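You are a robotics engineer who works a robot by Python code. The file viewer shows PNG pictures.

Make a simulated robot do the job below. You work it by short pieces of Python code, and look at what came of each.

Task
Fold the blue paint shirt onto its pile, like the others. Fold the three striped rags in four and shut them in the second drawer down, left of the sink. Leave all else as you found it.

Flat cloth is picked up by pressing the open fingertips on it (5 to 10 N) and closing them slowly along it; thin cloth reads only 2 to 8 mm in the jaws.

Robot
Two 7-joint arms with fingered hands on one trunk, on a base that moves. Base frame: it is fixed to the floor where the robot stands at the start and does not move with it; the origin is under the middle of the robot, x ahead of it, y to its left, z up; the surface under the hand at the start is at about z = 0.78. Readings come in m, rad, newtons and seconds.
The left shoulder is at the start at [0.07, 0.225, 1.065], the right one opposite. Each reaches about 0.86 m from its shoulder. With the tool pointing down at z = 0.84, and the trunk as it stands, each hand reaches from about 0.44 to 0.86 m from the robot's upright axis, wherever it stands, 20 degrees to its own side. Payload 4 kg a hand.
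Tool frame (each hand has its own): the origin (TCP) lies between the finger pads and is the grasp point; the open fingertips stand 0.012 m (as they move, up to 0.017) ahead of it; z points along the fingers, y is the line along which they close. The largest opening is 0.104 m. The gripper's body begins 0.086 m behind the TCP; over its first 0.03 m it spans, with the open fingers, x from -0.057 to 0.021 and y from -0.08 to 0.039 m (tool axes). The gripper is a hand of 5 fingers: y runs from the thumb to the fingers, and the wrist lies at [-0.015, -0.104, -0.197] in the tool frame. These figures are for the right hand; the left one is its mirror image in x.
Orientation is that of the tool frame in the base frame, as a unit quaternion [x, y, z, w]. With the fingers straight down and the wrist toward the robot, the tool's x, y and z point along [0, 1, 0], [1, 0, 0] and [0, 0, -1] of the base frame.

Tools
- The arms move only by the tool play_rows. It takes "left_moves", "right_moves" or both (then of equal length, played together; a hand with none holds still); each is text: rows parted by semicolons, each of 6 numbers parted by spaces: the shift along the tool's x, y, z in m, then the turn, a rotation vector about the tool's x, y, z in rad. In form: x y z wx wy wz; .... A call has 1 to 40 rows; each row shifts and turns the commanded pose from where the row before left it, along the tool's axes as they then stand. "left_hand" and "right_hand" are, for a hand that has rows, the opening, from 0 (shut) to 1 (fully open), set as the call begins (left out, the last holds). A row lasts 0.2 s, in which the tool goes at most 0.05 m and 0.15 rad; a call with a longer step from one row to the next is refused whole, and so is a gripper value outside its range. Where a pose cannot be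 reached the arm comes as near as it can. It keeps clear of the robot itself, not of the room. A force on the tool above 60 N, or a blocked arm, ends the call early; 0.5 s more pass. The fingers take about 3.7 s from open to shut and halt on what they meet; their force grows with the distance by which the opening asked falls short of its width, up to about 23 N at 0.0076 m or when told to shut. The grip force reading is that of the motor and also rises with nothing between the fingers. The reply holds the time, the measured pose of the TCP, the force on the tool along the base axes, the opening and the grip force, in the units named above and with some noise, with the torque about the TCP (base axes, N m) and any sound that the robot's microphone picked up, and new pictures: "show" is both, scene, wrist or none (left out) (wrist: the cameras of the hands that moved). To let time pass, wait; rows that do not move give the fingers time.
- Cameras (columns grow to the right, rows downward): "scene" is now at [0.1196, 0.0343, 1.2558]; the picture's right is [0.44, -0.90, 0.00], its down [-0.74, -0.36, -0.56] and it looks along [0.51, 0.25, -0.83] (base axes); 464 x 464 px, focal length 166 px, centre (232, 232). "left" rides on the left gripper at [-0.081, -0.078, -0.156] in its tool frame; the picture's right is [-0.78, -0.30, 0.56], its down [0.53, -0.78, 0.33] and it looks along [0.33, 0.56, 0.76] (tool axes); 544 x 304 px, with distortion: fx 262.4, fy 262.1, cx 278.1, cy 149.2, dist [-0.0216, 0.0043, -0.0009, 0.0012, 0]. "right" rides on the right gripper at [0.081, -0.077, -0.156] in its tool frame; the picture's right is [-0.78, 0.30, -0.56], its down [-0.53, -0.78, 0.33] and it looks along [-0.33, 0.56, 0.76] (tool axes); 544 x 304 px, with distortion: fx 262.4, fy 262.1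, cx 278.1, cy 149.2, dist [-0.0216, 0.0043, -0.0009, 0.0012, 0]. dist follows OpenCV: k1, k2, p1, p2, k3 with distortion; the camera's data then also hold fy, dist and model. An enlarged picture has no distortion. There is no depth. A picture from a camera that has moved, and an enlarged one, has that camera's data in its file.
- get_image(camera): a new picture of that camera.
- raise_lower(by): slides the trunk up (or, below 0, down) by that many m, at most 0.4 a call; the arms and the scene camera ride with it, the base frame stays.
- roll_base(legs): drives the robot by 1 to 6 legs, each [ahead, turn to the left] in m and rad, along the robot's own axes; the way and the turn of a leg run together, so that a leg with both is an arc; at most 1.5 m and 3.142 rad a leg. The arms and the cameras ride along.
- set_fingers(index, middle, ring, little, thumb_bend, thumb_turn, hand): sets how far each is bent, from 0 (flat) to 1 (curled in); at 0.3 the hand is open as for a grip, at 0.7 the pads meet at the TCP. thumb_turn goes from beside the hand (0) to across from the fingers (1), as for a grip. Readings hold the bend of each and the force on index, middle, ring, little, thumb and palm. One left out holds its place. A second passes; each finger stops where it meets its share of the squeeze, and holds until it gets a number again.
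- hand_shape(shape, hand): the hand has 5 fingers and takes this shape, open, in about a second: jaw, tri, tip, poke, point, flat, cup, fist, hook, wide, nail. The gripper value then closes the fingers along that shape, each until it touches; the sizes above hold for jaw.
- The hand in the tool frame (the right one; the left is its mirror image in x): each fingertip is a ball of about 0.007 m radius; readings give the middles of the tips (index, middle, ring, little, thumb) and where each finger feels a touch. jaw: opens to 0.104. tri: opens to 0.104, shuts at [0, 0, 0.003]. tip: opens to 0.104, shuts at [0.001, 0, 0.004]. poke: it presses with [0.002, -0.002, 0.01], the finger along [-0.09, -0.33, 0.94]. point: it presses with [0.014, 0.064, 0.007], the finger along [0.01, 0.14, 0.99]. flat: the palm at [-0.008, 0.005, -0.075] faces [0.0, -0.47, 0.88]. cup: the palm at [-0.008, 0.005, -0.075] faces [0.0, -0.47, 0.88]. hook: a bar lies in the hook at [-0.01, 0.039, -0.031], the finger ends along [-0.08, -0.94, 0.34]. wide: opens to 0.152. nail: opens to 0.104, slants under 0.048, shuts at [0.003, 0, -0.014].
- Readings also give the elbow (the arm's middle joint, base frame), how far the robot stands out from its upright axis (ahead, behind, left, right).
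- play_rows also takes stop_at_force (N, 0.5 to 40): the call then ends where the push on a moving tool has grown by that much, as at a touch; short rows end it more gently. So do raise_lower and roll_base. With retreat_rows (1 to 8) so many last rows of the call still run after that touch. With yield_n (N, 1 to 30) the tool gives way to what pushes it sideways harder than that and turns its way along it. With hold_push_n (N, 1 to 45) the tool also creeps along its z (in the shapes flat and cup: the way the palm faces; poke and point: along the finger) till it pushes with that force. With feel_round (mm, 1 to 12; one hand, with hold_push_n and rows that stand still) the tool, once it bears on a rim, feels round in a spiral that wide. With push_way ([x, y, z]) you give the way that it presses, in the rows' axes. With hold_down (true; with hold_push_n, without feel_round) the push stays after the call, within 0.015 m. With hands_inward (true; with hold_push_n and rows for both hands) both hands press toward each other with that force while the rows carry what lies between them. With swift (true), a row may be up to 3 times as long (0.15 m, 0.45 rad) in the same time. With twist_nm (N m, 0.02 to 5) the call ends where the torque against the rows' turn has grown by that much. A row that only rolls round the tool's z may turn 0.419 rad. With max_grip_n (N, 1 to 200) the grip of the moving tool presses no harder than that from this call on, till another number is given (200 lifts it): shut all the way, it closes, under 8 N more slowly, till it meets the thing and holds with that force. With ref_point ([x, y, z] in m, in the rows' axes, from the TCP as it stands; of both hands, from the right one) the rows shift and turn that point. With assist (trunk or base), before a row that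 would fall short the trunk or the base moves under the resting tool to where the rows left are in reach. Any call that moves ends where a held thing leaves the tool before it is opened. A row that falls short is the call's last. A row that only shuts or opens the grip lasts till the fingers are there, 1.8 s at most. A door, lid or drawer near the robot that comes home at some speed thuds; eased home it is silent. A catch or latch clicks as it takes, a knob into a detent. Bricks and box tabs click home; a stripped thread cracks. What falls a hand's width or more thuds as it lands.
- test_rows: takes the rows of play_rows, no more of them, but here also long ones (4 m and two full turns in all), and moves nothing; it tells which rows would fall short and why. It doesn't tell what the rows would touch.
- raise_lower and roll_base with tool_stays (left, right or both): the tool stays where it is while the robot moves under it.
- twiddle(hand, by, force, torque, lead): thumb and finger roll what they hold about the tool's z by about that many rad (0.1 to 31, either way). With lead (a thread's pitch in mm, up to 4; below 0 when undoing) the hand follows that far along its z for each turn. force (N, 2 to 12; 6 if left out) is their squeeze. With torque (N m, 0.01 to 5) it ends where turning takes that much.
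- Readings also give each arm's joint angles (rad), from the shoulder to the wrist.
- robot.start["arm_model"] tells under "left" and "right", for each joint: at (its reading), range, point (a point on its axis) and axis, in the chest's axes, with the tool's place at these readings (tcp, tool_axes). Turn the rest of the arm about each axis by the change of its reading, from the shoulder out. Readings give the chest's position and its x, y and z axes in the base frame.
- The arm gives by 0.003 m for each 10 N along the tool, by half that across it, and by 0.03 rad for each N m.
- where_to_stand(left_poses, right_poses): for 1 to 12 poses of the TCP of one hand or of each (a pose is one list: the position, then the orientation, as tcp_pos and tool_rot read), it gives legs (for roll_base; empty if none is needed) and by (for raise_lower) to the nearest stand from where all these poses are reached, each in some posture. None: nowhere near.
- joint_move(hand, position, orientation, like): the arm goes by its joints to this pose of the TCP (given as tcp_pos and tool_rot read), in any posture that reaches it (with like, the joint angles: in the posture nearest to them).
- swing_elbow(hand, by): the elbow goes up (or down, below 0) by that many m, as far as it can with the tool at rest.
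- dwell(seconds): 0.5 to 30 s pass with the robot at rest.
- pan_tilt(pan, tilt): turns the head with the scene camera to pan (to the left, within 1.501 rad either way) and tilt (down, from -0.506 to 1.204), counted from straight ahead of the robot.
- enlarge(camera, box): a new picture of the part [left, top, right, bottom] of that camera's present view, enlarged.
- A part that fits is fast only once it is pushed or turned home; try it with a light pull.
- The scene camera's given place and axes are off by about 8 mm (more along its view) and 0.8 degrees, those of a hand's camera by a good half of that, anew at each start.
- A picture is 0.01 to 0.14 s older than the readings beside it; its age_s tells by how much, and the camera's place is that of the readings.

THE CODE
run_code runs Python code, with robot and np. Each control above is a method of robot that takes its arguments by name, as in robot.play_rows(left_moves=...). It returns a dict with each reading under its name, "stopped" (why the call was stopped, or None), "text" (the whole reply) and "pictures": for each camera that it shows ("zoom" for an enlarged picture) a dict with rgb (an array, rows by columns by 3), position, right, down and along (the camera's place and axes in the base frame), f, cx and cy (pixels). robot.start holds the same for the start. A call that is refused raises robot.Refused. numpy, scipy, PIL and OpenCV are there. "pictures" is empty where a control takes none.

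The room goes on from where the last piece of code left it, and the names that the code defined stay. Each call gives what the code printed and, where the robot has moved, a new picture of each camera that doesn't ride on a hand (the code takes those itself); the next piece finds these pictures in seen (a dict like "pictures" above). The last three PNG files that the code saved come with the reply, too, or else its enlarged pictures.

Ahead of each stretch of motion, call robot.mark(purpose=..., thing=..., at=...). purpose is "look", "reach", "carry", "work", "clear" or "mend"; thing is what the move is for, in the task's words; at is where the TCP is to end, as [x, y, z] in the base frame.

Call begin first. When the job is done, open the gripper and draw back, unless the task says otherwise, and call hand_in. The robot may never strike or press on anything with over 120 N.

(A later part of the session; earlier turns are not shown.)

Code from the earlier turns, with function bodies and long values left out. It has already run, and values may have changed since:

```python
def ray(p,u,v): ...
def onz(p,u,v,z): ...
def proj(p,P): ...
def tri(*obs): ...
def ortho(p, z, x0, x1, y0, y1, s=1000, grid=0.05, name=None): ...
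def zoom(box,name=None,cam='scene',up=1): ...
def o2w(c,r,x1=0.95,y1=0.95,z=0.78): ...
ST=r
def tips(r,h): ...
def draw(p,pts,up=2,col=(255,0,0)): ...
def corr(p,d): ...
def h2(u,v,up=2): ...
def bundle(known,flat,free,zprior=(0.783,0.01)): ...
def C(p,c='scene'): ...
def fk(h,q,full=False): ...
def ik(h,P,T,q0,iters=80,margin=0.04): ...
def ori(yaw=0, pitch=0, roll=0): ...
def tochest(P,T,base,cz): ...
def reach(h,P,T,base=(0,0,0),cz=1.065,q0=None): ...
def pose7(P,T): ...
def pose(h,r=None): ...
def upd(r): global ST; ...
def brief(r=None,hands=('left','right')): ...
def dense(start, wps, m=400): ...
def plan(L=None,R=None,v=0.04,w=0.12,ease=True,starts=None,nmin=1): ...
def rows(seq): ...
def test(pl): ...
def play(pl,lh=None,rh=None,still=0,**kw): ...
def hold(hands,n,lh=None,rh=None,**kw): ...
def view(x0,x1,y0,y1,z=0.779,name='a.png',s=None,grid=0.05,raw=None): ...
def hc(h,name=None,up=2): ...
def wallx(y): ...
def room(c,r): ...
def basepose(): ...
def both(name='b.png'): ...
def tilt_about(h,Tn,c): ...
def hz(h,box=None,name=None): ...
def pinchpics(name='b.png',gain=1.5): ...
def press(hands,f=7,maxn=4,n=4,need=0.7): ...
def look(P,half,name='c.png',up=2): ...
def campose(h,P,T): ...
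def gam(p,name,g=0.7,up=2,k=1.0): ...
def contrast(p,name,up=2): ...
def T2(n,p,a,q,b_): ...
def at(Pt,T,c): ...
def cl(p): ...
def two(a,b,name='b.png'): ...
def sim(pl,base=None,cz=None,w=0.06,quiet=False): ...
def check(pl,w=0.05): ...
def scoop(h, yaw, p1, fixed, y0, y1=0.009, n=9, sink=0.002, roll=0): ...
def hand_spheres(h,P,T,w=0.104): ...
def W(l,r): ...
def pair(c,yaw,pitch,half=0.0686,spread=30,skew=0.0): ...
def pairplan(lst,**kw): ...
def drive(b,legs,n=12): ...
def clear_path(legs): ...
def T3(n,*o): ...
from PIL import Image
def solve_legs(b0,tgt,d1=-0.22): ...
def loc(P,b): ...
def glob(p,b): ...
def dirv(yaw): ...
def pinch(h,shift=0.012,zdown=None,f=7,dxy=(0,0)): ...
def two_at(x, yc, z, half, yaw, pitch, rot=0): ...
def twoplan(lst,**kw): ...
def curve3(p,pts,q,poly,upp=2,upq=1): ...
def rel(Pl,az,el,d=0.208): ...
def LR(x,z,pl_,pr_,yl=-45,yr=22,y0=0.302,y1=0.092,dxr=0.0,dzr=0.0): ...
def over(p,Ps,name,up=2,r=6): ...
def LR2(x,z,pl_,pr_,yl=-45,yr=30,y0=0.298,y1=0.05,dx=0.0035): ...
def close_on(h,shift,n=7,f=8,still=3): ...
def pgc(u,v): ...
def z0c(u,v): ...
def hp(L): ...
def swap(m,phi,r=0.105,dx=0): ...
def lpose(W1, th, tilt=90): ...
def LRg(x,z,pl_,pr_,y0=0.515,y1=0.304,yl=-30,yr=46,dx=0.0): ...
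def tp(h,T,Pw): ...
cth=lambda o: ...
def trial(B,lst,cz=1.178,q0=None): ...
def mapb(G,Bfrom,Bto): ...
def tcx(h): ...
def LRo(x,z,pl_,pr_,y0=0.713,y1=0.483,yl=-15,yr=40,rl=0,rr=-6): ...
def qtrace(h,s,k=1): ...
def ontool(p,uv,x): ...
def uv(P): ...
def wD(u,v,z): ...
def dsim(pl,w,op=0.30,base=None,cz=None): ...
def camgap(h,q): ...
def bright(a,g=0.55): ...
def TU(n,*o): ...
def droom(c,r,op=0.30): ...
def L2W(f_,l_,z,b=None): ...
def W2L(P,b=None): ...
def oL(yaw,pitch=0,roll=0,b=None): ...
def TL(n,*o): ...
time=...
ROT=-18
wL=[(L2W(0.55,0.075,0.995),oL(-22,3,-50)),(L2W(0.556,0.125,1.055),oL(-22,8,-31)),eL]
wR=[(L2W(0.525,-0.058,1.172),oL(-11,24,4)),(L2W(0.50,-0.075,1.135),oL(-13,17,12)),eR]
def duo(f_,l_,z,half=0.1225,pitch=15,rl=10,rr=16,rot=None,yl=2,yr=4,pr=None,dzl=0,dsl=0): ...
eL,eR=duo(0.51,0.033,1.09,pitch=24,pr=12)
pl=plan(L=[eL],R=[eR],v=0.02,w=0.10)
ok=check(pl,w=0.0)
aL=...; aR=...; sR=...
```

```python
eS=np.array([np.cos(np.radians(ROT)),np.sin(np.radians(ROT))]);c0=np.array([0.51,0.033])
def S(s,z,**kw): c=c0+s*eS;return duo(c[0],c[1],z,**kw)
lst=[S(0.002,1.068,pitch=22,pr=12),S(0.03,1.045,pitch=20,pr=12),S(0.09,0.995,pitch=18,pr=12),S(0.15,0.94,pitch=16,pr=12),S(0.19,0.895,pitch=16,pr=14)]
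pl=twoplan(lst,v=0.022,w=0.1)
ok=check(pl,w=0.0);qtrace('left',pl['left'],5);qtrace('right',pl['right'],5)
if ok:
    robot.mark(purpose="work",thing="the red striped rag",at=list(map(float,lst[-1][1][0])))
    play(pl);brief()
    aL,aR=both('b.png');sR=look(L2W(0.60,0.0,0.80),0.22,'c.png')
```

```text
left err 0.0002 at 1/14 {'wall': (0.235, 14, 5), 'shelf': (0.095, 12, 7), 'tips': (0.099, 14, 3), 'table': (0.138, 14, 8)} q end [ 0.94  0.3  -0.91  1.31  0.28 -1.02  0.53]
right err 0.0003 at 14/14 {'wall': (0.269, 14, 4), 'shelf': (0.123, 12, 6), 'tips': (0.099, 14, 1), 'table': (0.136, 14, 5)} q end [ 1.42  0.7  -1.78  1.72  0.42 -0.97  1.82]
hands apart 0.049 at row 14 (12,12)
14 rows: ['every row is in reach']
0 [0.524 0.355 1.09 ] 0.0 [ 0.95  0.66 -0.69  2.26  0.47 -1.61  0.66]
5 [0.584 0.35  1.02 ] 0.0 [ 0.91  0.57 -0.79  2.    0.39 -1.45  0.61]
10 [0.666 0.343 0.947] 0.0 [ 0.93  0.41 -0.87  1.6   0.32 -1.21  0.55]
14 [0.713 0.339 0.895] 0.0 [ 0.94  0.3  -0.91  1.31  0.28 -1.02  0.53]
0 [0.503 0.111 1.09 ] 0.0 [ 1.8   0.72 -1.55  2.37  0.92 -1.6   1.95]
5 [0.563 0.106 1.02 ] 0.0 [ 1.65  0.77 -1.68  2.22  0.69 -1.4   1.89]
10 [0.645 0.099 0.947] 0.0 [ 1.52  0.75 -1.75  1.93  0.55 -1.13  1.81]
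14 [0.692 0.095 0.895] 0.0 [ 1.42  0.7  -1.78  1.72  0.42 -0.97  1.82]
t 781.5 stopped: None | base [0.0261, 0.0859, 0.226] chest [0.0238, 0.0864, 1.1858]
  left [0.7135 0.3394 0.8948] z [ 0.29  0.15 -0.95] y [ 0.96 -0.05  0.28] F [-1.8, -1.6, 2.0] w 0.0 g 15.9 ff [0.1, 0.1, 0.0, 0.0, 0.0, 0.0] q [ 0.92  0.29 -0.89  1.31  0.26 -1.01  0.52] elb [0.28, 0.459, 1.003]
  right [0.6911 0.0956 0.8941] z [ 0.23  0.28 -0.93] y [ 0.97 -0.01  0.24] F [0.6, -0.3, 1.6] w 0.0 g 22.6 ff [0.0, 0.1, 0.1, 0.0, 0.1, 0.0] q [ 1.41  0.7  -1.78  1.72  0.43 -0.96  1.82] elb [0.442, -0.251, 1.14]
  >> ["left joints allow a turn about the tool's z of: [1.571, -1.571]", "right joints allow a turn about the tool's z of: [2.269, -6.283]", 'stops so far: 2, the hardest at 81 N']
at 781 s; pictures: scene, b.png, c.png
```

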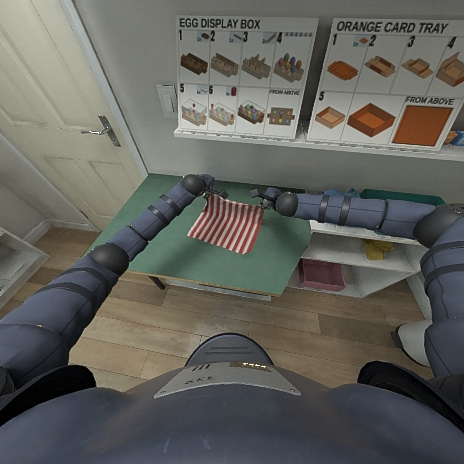

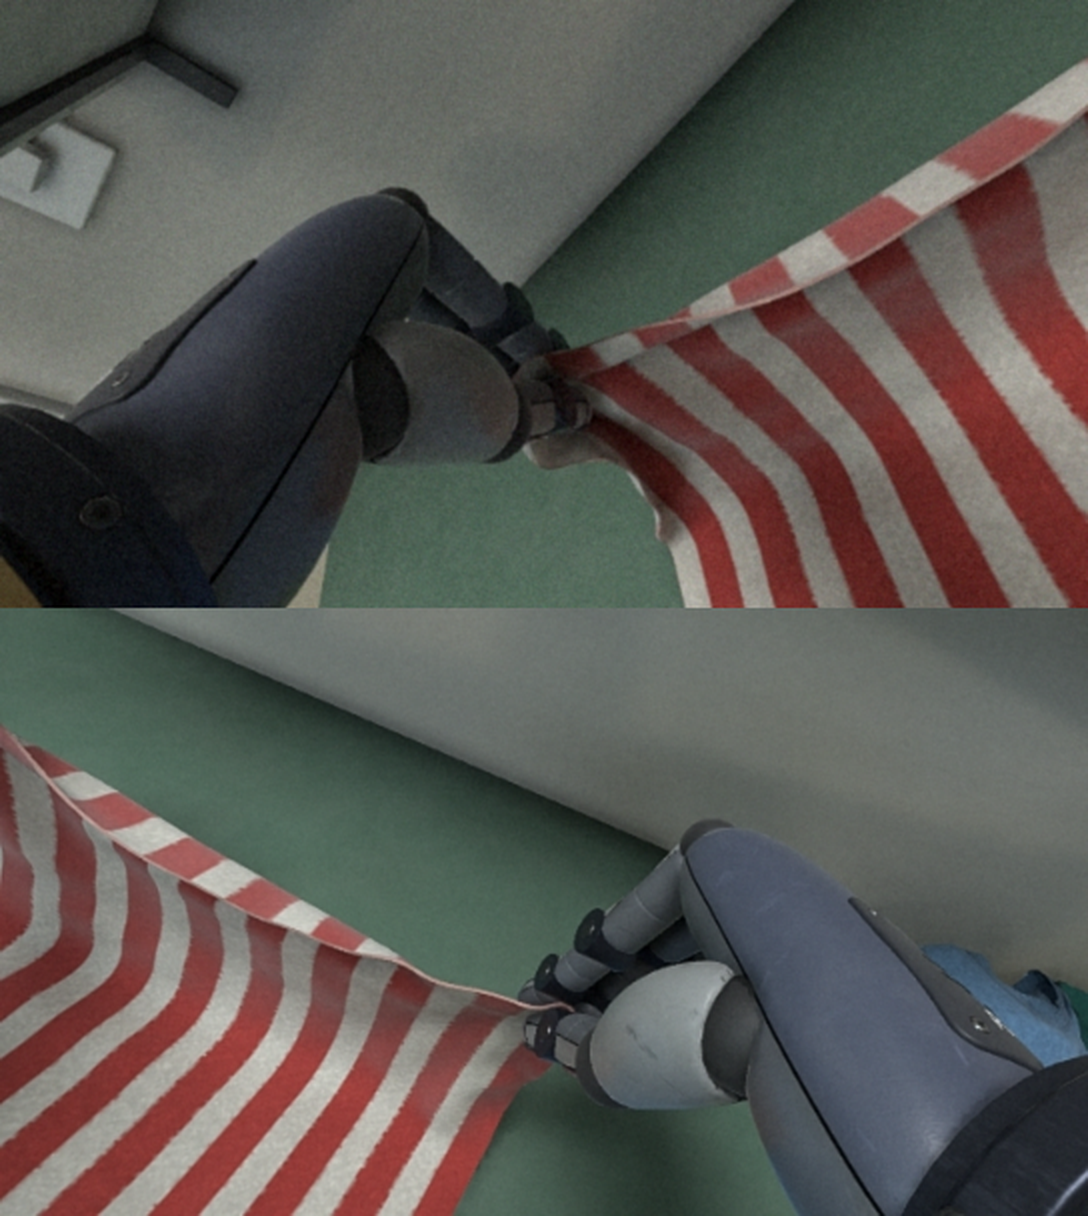

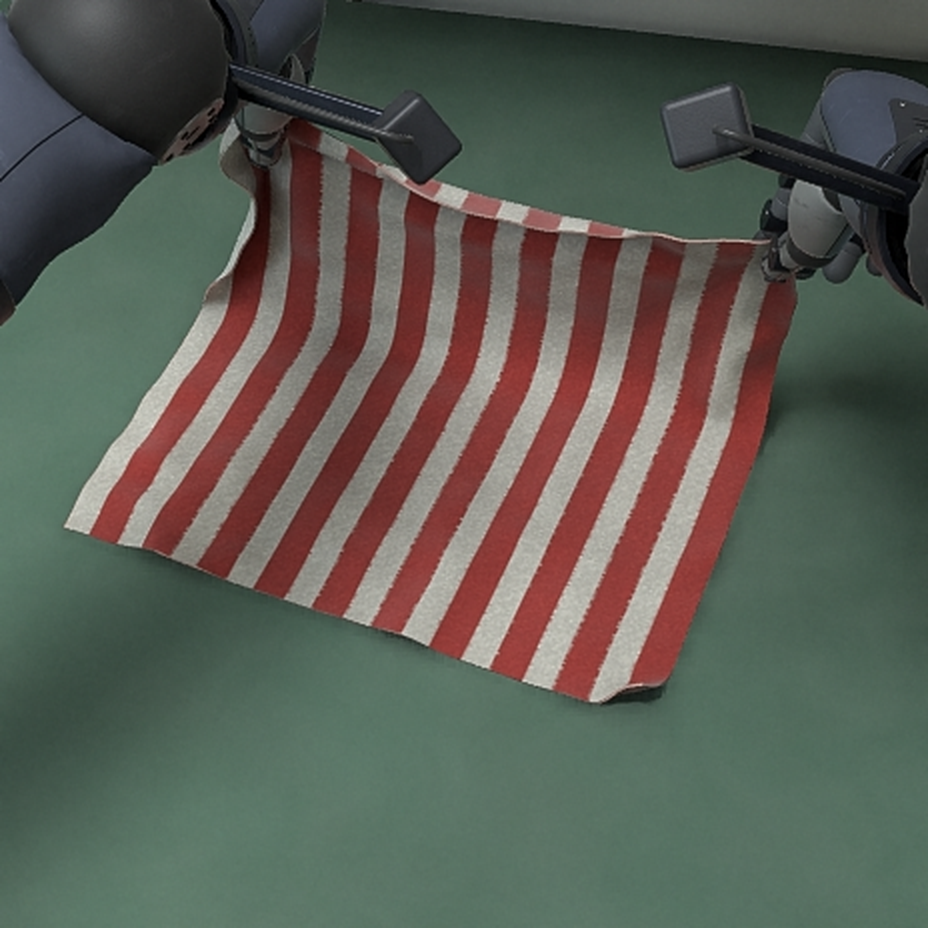

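```python
nS=np.array([-eS[1],eS[0]])
def st(P): q=W2L(P);d=q[:2]-c0;return np.round([d@eS,d@nS,q[2]],4)
def ST2W(s,t,z): c=c0+s*eS+t*nS;return L2W(c[0],c[1],z)
for n,q,z in (('D',(63,527),0.783),('edge1',(255,589),0.783),('edge mid',(346,617),0.783),('edge3',(492,671),0.783),('edge4',(590,703),0.783),('B tip',(668,685),0.795),('white edge mid',(170,365),0.783),('red edge mid',(745,480),0.783)):
    print(n,st(onz(sR,*h2(*q),z)))
print(st(pose('left')[0]),st(pose('right')[0]))
TL('top r17/w18',(sR,(292,118)),(aL,(553,353)))
zr=hz('right',[200,140,340,250],'e.png')
```

```text
D [0.0174 0.1707 0.783 ]
edge1 [0.0125 0.071  0.783 ]
edge mid [0.0109 0.0258 0.783 ]
edge3 [ 0.004  -0.0458  0.783 ]
edge4 [ 0.0017 -0.0914  0.783 ]
B tip [ 0.0137 -0.1225  0.795 ]
white edge mid [0.1271 0.1657 0.783 ]
red edge mid [ 0.1445 -0.1308  0.783 ]
[0.1903 0.123  0.8948] [ 0.1891 -0.1218  0.8941]
top r17/w18 [0.7279 0.0806 0.9066] [0.0015, 0.0015]
at 781 s; pictures: e.png
```

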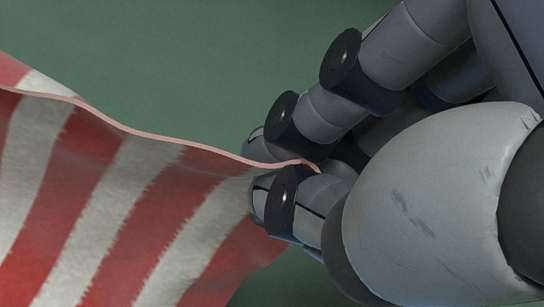

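```python
def S2(s,t,z,dsl=0,**kw):
    c=c0+s*eS+t*nS;return duo(c[0],c[1],z,dsl=dsl,**kw)
lst=[S2(0.135,0.008,0.893,0.007,pitch=22,pr=20,rl=8,rr=15),S2(0.083,0.015,0.872,0.013,pitch=27,pr=26,rl=5,rr=13),S2(0.042,0.019,0.836,0.018,pitch=31,pr=30,rl=3,rr=11),S2(0.021,0.020,0.805,0.019,half=0.122,pitch=32,pr=32,rl=2,rr=10)]
pl=twoplan(lst,v=0.018,w=0.1)
print(np.round([np.linalg.norm(a[0]-b[0]) for a,b in zip(pl['left'],pl['right'])],3))
ok=check(pl,w=0.0);qtrace('left',pl['left'],5);qtrace('right',pl['right'],5)
if ok:
    robot.mark(purpose="work",thing="the red striped rag",at=list(map(float,lst[-1][1][0])))
    play(pl);brief()
    aL,aR=both('b.png');sR=look(L2W(0.58,0.03,0.79),0.2,'c.png')
```

```text
[0.245 0.245 0.245 0.245 0.245 0.245 0.245 0.245 0.246 0.246 0.246 0.245
 0.245 0.245]
left err 0.0001 at 10/13 {'wall': (0.235, 0, 5), 'shelf': (0.101, 0, 7), 'tips': (0.008, 13, 3), 'table': (0.029, 13, 8)} q end [ 0.29  0.62 -0.71  1.79 -0.16 -0.59  0.87]
right err 0.0002 at 13/13 {'wall': (0.27, 0, 4), 'shelf': (0.127, 0, 6), 'tips': (0.008, 13, 3), 'table': (0.029, 13, 8)} q end [ 1.07  0.46 -1.99  1.96 -0.28 -1.67  2.16]
hands apart 0.051 at row 0 (12,12)
13 rows: ['every row is in reach']
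0 [0.714 0.339 0.895] 0.0 [ 0.92  0.29 -0.89  1.31  0.27 -1.01  0.52]
5 [0.646 0.356 0.887] 0.0 [ 0.7   0.5  -0.83  1.67  0.15 -0.94  0.65]
10 [0.586 0.369 0.837] 0.0 [ 0.4   0.62 -0.75  1.8  -0.06 -0.69  0.81]
13 [0.565 0.371 0.805] 0.0 [ 0.29  0.62 -0.71  1.79 -0.16 -0.59  0.87]
0 [0.691 0.096 0.894] 0.0 [ 1.41  0.7  -1.78  1.72  0.42 -0.96  1.82]
5 [0.615 0.113 0.887] 0.0 [ 1.32  0.67 -1.82  1.98  0.1  -1.29  2.01]
10 [0.547 0.127 0.837] 0.0 [ 1.15  0.53 -1.94  2.02 -0.19 -1.6   2.11]
13 [0.525 0.13  0.805] 0.0 [ 1.07  0.46 -1.99  1.96 -0.28 -1.67  2.16]
t 784.4 stopped: None | base [0.0261, 0.0859, 0.226] chest [0.0239, 0.0863, 1.1852]
  left [0.5648 0.3715 0.8056] z [ 0.53  0.01 -0.85] y [ 0.85 -0.04  0.53] F [0.5, -1.9, 1.7] w 0.0 g 16.1 ff [0.0, 0.1, 0.0, 0.1, 0.0, 0.0] q [ 0.29  0.62 -0.71  1.8  -0.16 -0.6   0.87] elb [0.091, 0.52, 0.926]
  right [0.5265 0.1298 0.8046] z [ 0.53  0.16 -0.83] y [ 0.85 -0.01  0.53] F [1.5, -3.2, 0.6] w 0.0 g 22.5 ff [0.1, 0.0, 0.1, 0.1, 0.0, 0.0] q [ 1.09  0.46 -2.01  1.96 -0.27 -1.68  2.16] elb [0.43, -0.183, 1.036]
  >> ["left joints allow a turn about the tool's z of: [5.411, -1.396]", "right joints allow a turn about the tool's z of: [1.571, -2.094]", 'stops so far: 2, the hardest at 81 N']
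at 785 s; pictures: scene, b.png, c.png
```

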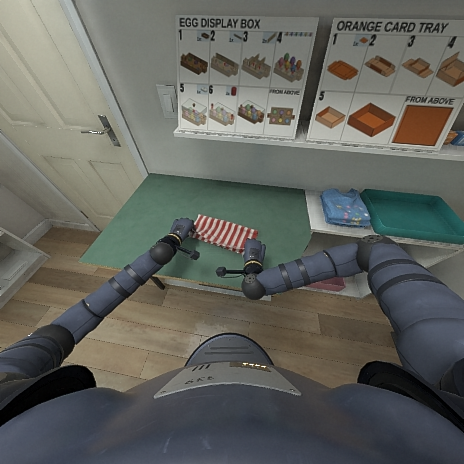

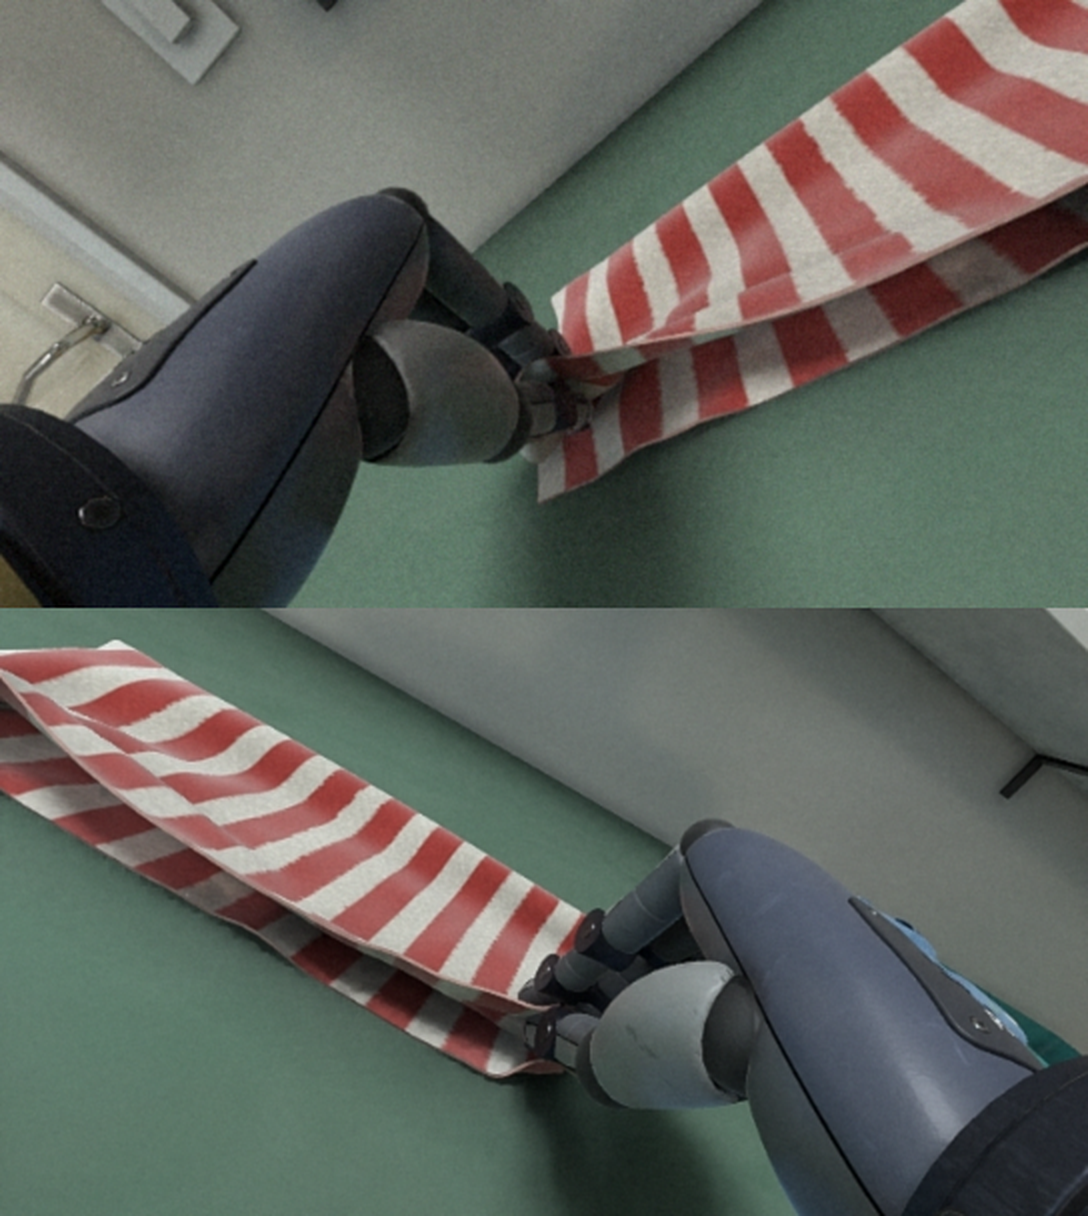

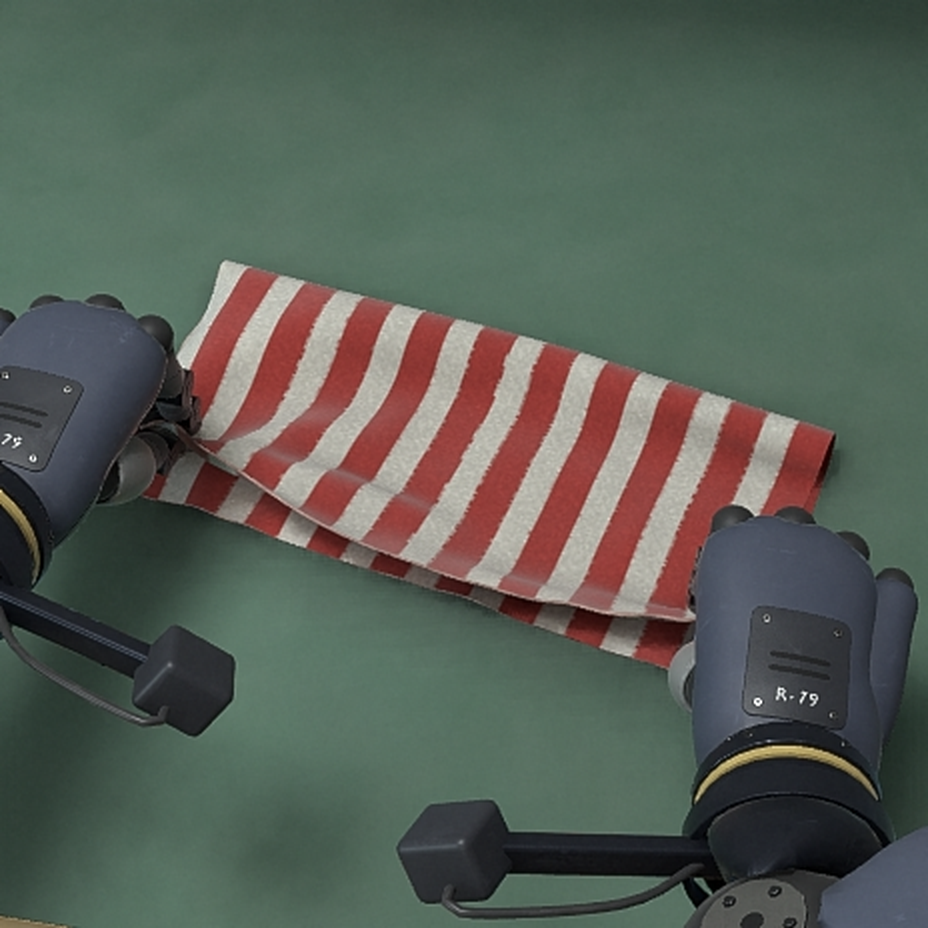

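```python
PL,TL_=pose('left');PR,TR_=pose('right');print(st(PL),st(PR))
a1=(ST2W(0.038,0.143,0.808),oL(ROT+2,27,2)),(ST2W(0.019,-0.103,0.807),oL(ROT+4,27,10))
a2=(ST2W(0.016,0.152,0.810),oL(ROT+2,22,0)),(ST2W(-0.002,-0.112,0.809),oL(ROT+6,22,10))
a3=(ST2W(-0.015,0.19,0.85),oL(ROT+4,20,-4)),(ST2W(-0.005,-0.115,0.85),oL(ROT+28,15,8))
a4=(L2W(0.47,0.30,0.92),oL(-5,22,-10)),(ST2W(0.045,-0.05,0.885),oL(ROT+75,4,2))
pa=twoplan([a1],nmin=5,ease=False);pb=twoplan([a2,a3,a4],starts={'left':a1[0],'right':a1[1]},v=0.022,w=0.13)
pl={h:pa[h]+pb[h][1:] for h in pa}
ok=check(pl,w=0.031);qtrace('left',pl['left'],5);qtrace('right',pl['right'],5)
if ok:
    robot.mark(purpose="clear",thing="the red striped rag",at=list(map(float,a4[1][0])))
    play(pl,lh=0.3,rh=0.3);brief()
    aL,aR=both('b.png');sR=look(L2W(0.59,0.03,0.79),0.19,'c.png')
```

```text
[0.0392 0.1422 0.8056] [ 0.0221 -0.102   0.8046]
left err 0.0003 at 17/18 {'wall': (0.383, 5, 5), 'shelf': (0.279, 5, 7), 'tips': (0.0, 0, 3), 'table': (0.03, 0, 8)} q end [-0.09  1.54 -0.39  2.29  0.14 -0.52  1.5 ]
right err 0.0013 at 18/18 {'wall': (0.371, 18, 7), 'shelf': (0.2, 18, 7), 'tips': (-0.001, 0, 3), 'table': (0.028, 0, 8)} q end [ 1.98  0.32 -2.53  1.74  1.51 -0.04  0.51]
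hands apart 0.049 at row 0 (12,12)
18 rows: ['every row is in reach']
0 [0.565 0.372 0.806] 0.0 [ 0.29  0.62 -0.71  1.8  -0.16 -0.6   0.87]
5 [0.564 0.372 0.808] 0.0 [ 0.37  0.66 -0.77  1.81 -0.02 -0.69  0.82]
10 [0.516 0.422 0.848] 0.0 [ 0.41  0.95 -0.76  1.97  0.37 -0.72  0.79]
15 [0.451 0.469 0.901] 0.0 [ 0.18  1.28 -0.55  2.19  0.38 -0.62  1.07]
18 [0.414 0.484 0.92 ] 0.0 [-0.09  1.54 -0.39  2.29  0.14 -0.52  1.5 ]
0 [0.526 0.13  0.805] 0.0 [ 1.08  0.46 -2.01  1.96 -0.27 -1.68  2.16]
5 [0.523 0.129 0.807] 0.0 [ 1.1   0.49 -1.97  2.   -0.17 -1.63  2.14]
10 [0.498 0.119 0.849] 0.0 [ 1.35  0.72 -2.    2.21  0.07 -1.17  1.87]
15 [0.527 0.151 0.881] 0.0 [ 1.76  0.63 -2.23  1.99  0.59 -0.46  1.3 ]
18 [0.554 0.18  0.885] 0.001 [ 1.98  0.32 -2.53  1.74  1.51 -0.04  0.51]
t 788.6 stopped: None | base [0.0261, 0.0859, 0.226] chest [0.024, 0.0863, 1.1867]
  left [0.4151 0.4842 0.9202] z [ 0.39 -0.12 -0.91] y [0.92 0.12 0.38] F [-0.1, -1.1, -0.4] w 0.0305 g 0.1 ff [0.0, 0.0, 0.0, 0.0, 0.0, 0.0] q [-0.07  1.54 -0.41  2.28  0.12 -0.51  1.5 ] elb [-0.016, 0.646, 1.167]
  right [0.5544 0.1793 0.8852] z [-0.01  0.08 -1.  ] y [0.34 0.94 0.07] F [1.3, -1.4, 0.4] w 0.0317 g 0.1 ff [0.0, 0.0, 0.0, 0.0, 0.0, 0.0] q [ 1.99  0.3  -2.56  1.74  0.89  0.    1.15] elb [0.452, -0.134, 1.302]
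  >> ["left joints allow a turn about the tool's z of: [5.411, -2.094]", "right joints allow a turn about the tool's z of: [2.793, 0.0]", 'stops so far: 2, the hardest at 81 N']
at 789 s; pictures: scene, b.png, c.png
```

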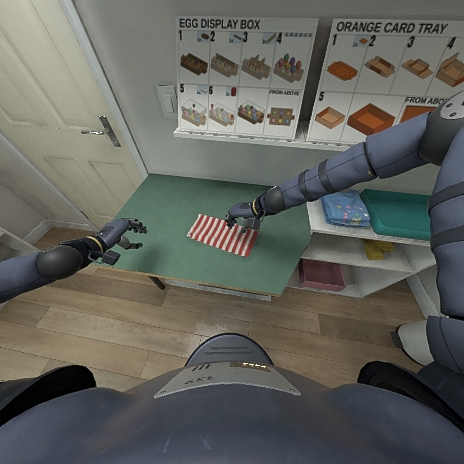

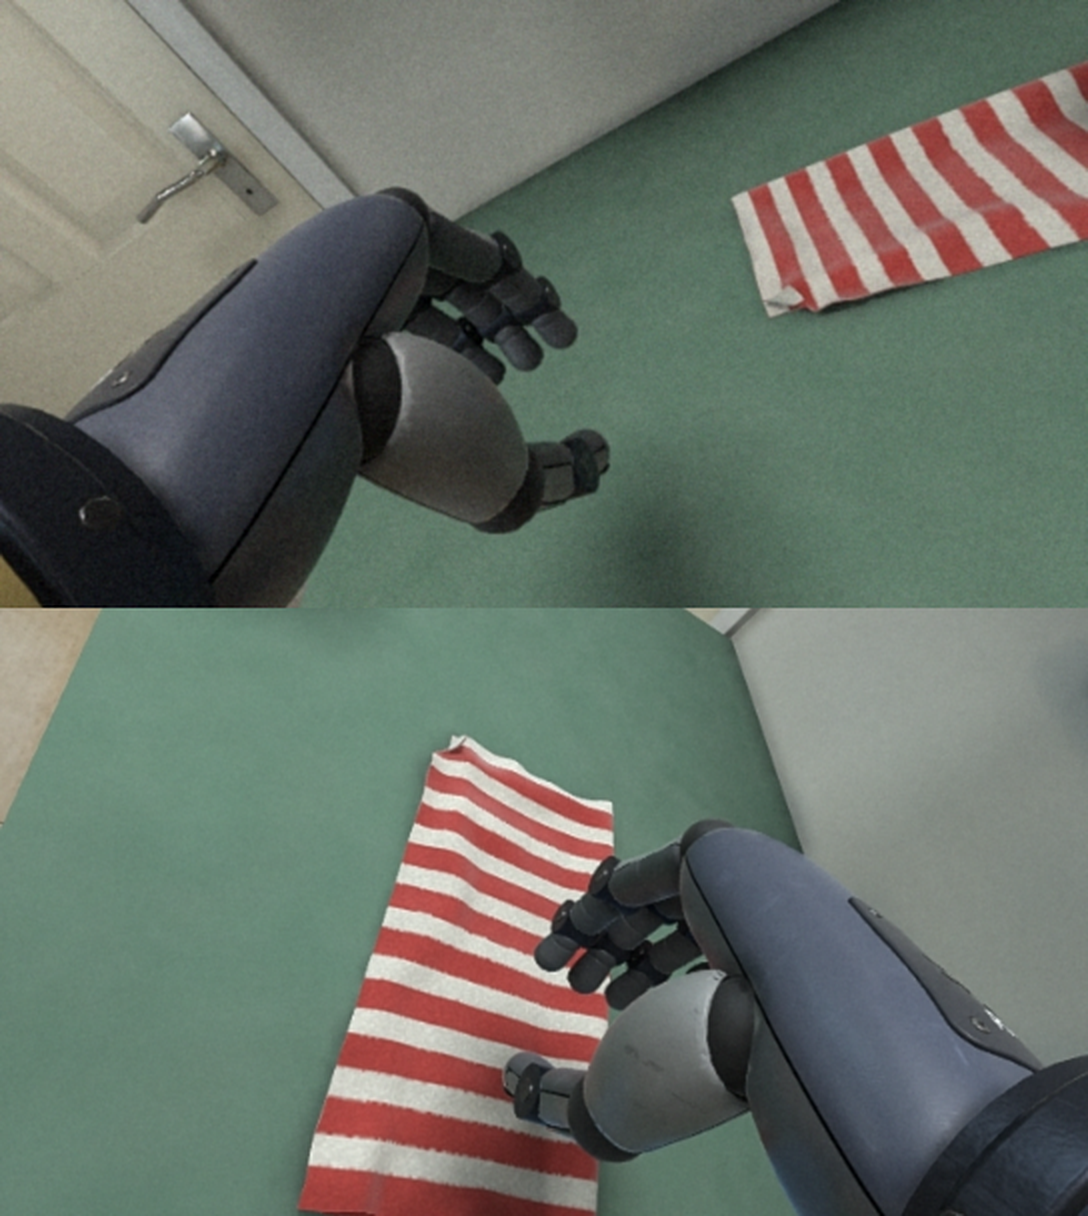

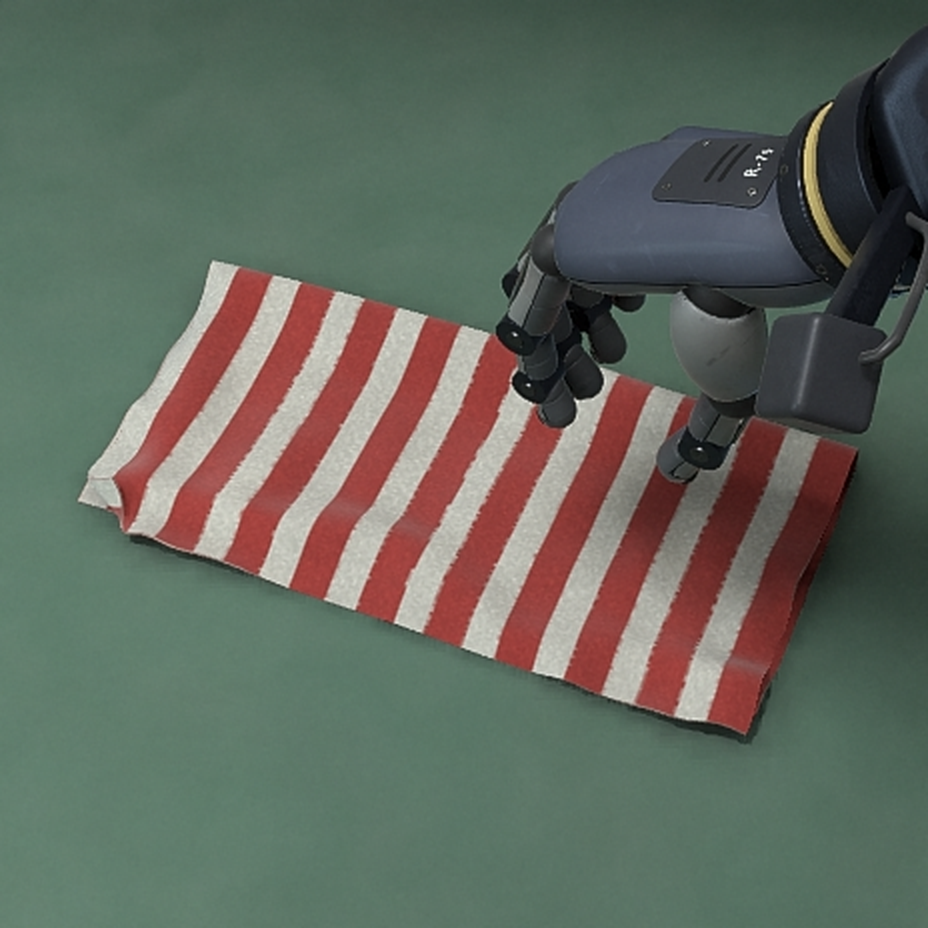

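```python
def TS_(n,*o):
    X,e=tri(*[(p,*h2(*q)) for p,q in o]);print(n,st(X),e);return X
TS_('far L',(sR,(211,262)),(aL,(733,196)),(aR,(611,195)))
TS_('near R',(sR,(748,735)),(aR,(298,603)))
TS_('near L bottom',(sR,(79,501)),(aL,(768,317)))
for n,q in (('far R',(858,449)),('near R',(748,735)),('near L',(79,501)),('far L',(211,262)),('centre near',(394,623)),('centre mid',(461,478)),('centre far',(514,375)),('right mid',(808,580)),('left mid',(150,375))):
    print(n,st(onz(sR,*h2(*q),0.786)))
for n,q in (('centre near',(372,345)),('centre mid',(490,374)),('centre far',(605,402))):
    print(n,st(onz(aR,*h2(*q),0.786)))
```

```text
far L [0.1474 0.1694 0.7948] [0.0009, 0.0028, 0.0022]
near R [-0.006  -0.1172  0.7852] [0.0004, 0.0004]
near L bottom [0.0227 0.1754 0.7772] [0.0026, 0.0026]
far R [ 0.1392 -0.1288  0.786 ]
near R [-0.0064 -0.1176  0.786 ]
near L [0.0149 0.1687 0.786 ]
far L [0.1543 0.173  0.786 ]
centre near [-0.0007  0.0257  0.786 ]
centre mid [0.0737 0.0245 0.786 ]
centre far [0.1332 0.0213 0.786 ]
right mid [ 0.0684 -0.1235  0.786 ]
left mid [0.0849 0.1703 0.786 ]
centre near [-0.002  -0.0037  0.786 ]
centre mid [ 0.064  -0.0016  0.786 ]
centre far [0.1449 0.0009 0.786 ]
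at 789 s; pictures: none, as the robot has not moved
```

```python
TM=oL(69.5,1,0)
wR=[(ST2W(0.066,0.015,0.835),oL(67,2,0)),(ST2W(0.070,0.025,0.810),TM),(ST2W(0.070,0.025,0.798),TM)]
pl=plan(R=wR,v=0.02)
ok=check(pl,w=W(0.03,0.057));qtrace('right',pl['right'],2)
up=plan(R=[(ST2W(0.070,0.025,0.90),TM),(ST2W(0.05,0.0,0.97),oL(55,8,0)),(L2W(0.57,-0.136,1.0),oL(0,20,0))],starts={'right':wR[-1]})
full={'right':pl['right']+up['right'][1:]};check(full,w=0.03);qtrace('right',full['right'],2)
```

```text
right err 0.0013 at 0/8 {'wall': (0.339, 8, 7), 'shelf': (0.177, 6, 11), 'tips': (0.003, 8, 3), 'table': (0.04, 8, 4)} q end [ 1.45  0.24 -2.02  1.21  1.96 -0.46 -0.49]
hands apart 0.225 at row 6 (0,4)
8 rows: ['every row is in reach']
0 [0.554 0.179 0.885] 0.001 [ 1.97  0.32 -2.53  1.74  1.4  -0.03  0.62]
2 [0.564 0.203 0.874] 0.0 [ 1.8   0.37 -2.3   1.62  1.77 -0.22  0.08]
4 [0.575 0.231 0.851] 0.0 [ 1.65  0.33 -2.15  1.45  1.87 -0.34 -0.18]
6 [0.584 0.25  0.82 ] 0.0 [ 1.51  0.27 -2.04  1.28  1.94 -0.44 -0.41]
8 [0.585 0.252 0.798] 0.0 [ 1.45  0.24 -2.02  1.21  1.96 -0.46 -0.49]
right err 0.0013 at 0/23 {'wall': (0.339, 11, 7), 'shelf': (0.143, 23, 5), 'tips': (0.004, 8, 3), 'table': (0.04, 8, 4)} q end [ 1.9   0.71 -2.08  2.13  0.56 -1.18  1.78]
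hands apart 0.218 at row 11 (0,4)
23 rows: ['every row is in reach']
0 [0.554 0.179 0.885] 0.001 [ 1.97  0.32 -2.53  1.74  1.4  -0.03  0.62]
2 [0.564 0.203 0.874] 0.0 [ 1.8   0.37 -2.3   1.62  1.77 -0.22  0.08]
4 [0.575 0.231 0.851] 0.0 [ 1.65  0.33 -2.15  1.45  1.87 -0.34 -0.18]
6 [0.584 0.25  0.82 ] 0.0 [ 1.51  0.27 -2.04  1.28  1.94 -0.44 -0.41]
8 [0.585 0.252 0.798] 0.0 [ 1.45  0.24 -2.02  1.21  1.96 -0.46 -0.49]
10 [0.585 0.252 0.855] 0.0 [ 1.57  0.28 -2.02  1.31  1.96 -0.5  -0.4 ]
12 [0.58  0.248 0.929] 0.0 [ 1.77  0.34 -2.07  1.49  1.92 -0.46 -0.15]
14 [0.563 0.224 0.973] 0.0 [ 2.09  0.32 -2.38  1.77  1.34 -0.18  0.8 ]
16 [0.564 0.198 0.985] 0.0 [ 1.97  0.51 -2.16  1.93  0.88 -0.54  1.22]
18 [0.569 0.166 0.993] 0.0 [ 1.94  0.6  -2.09  2.05  0.71 -0.8   1.46]
20 [0.582 0.129 0.998] 0.0 [ 1.92  0.66 -2.08  2.12  0.61 -1.01  1.64]
22 [0.604 0.09  1.   ] 0.0 [ 1.9   0.7  -2.08  2.14  0.56 -1.16  1.76]
23 [0.61  0.082 1.   ] 0.0 [ 1.9   0.71 -2.08  2.13  0.56 -1.18  1.78]
at 789 s; pictures: scene
```

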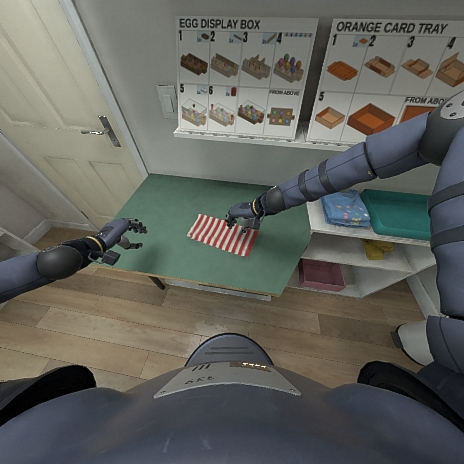

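```python
robot.mark(purpose="reach",thing="the red striped rag",at=list(map(float,wR[-1][0])))
play(pl,rh=0.56,max_grip_n=16)
if not ST['stopped']: press(['right'],f=8)
brief(hands=('right',));print([st(t) for t in tips(ST,'right')])
zr=hz('right',[190,120,390,290]);Image.fromarray(zr['rgb']).resize((1088,614),Image.LANCZOS).save('e.png')
sR=look(L2W(0.59,0.03,0.79),0.19,'c.png')
```

```text
t 792.8 stopped: None | base [0.0261, 0.0859, 0.226] chest [0.023, 0.0864, 1.1857]
  right [0.5854 0.2529 0.7937] z [ 0.    0.02 -1.  ] y [0.14 0.99 0.02] F [0.2, -1.0, 8.7] w 0.0598 g 0.0 ff [0.0, 0.0, 0.1, 0.0, 0.1, 0.0] q [ 1.68  0.04 -2.53  1.2   0.04  0.26  1.85] elb [0.465, -0.044, 1.204]
  >> ["right joints allow a turn about the tool's z of: [0.175, -0.873]", 'stops so far: 2, the hardest at 81 N']
[array([0.0668, 0.0613, 0.7897]), array([0.0839, 0.0628, 0.7902]), array([0.1002, 0.0608, 0.7939]), array([0.1158, 0.0618, 0.8059]), array([ 0.069 , -0.0111,  0.7901])]
at 793 s; pictures: scene, e.png, c.png
```

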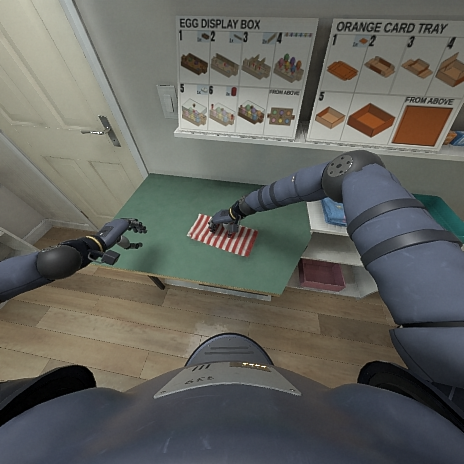

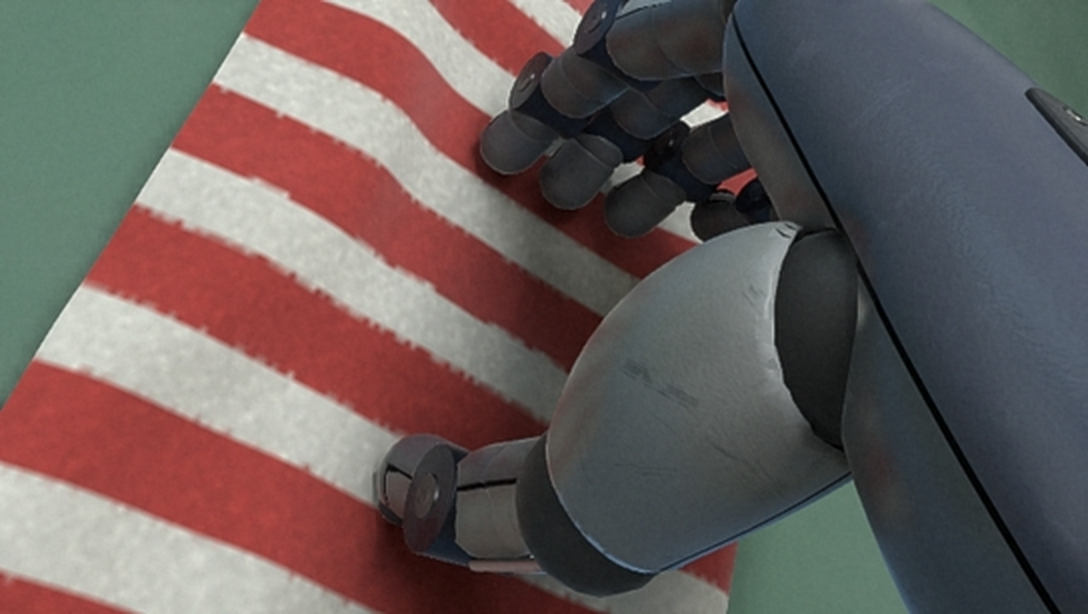

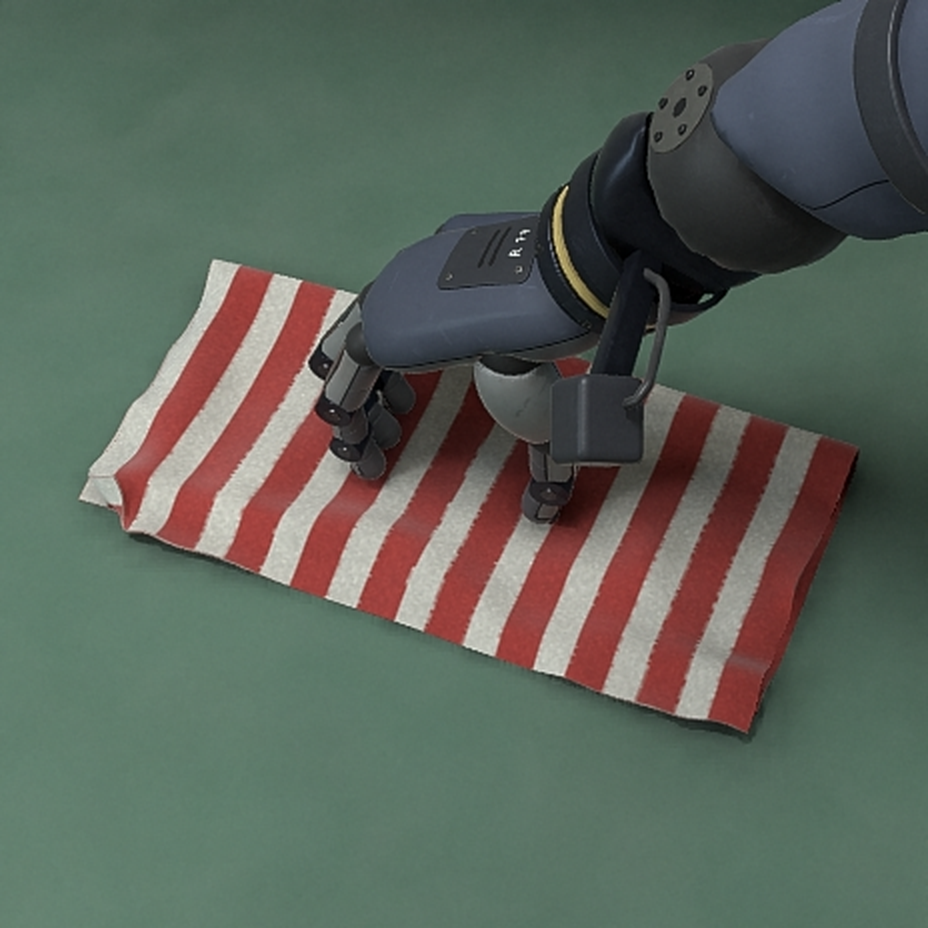

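```python
robot.mark(purpose="work",thing="the red striped rag",at=list(map(float,pose('right')[0])))
close_on('right',0.002,n=10,f=8,still=3)
zr=hz('right',[170,110,390,290]);Image.fromarray(zr['rgb']).resize((1088,614),Image.LANCZOS).save('e.png')
sR=look(L2W(0.59,0.03,0.79),0.19,'c.png');aL=hc('left','b.png')
```

```text
t 797.9 stopped: None | base [0.0261, 0.0859, 0.226] chest [0.0232, 0.0862, 1.1857]
  right [0.5852 0.2538 0.7925] z [ 0.    0.02 -1.  ] y [0.14 0.99 0.02] F [0.2, -1.4, 7.9] w 0.0 g 16.2 ff [0.0, 0.0, 0.1, 0.0, 0.0, 0.0] q [ 1.67  0.04 -2.53  1.19  0.04  0.26  1.85] elb [0.465, -0.044, 1.202]
  >> ["right joints allow a turn about the tool's z of: [0.175, -0.873]", 'stops so far: 2, the hardest at 81 N']
[[0.004, -0.0013, 0.0015], [-0.0109, -0.0036, 0.0034], [-0.0266, -0.0008, 0.0007], [-0.0424, 0.0022, -0.0117], [-0.001, -0.0152, 0.0023]] [0.71, 0.73, 0.72, 0.72, 0.63, 1.0]
at 798 s; pictures: scene, e.png, c.png, b.png
```

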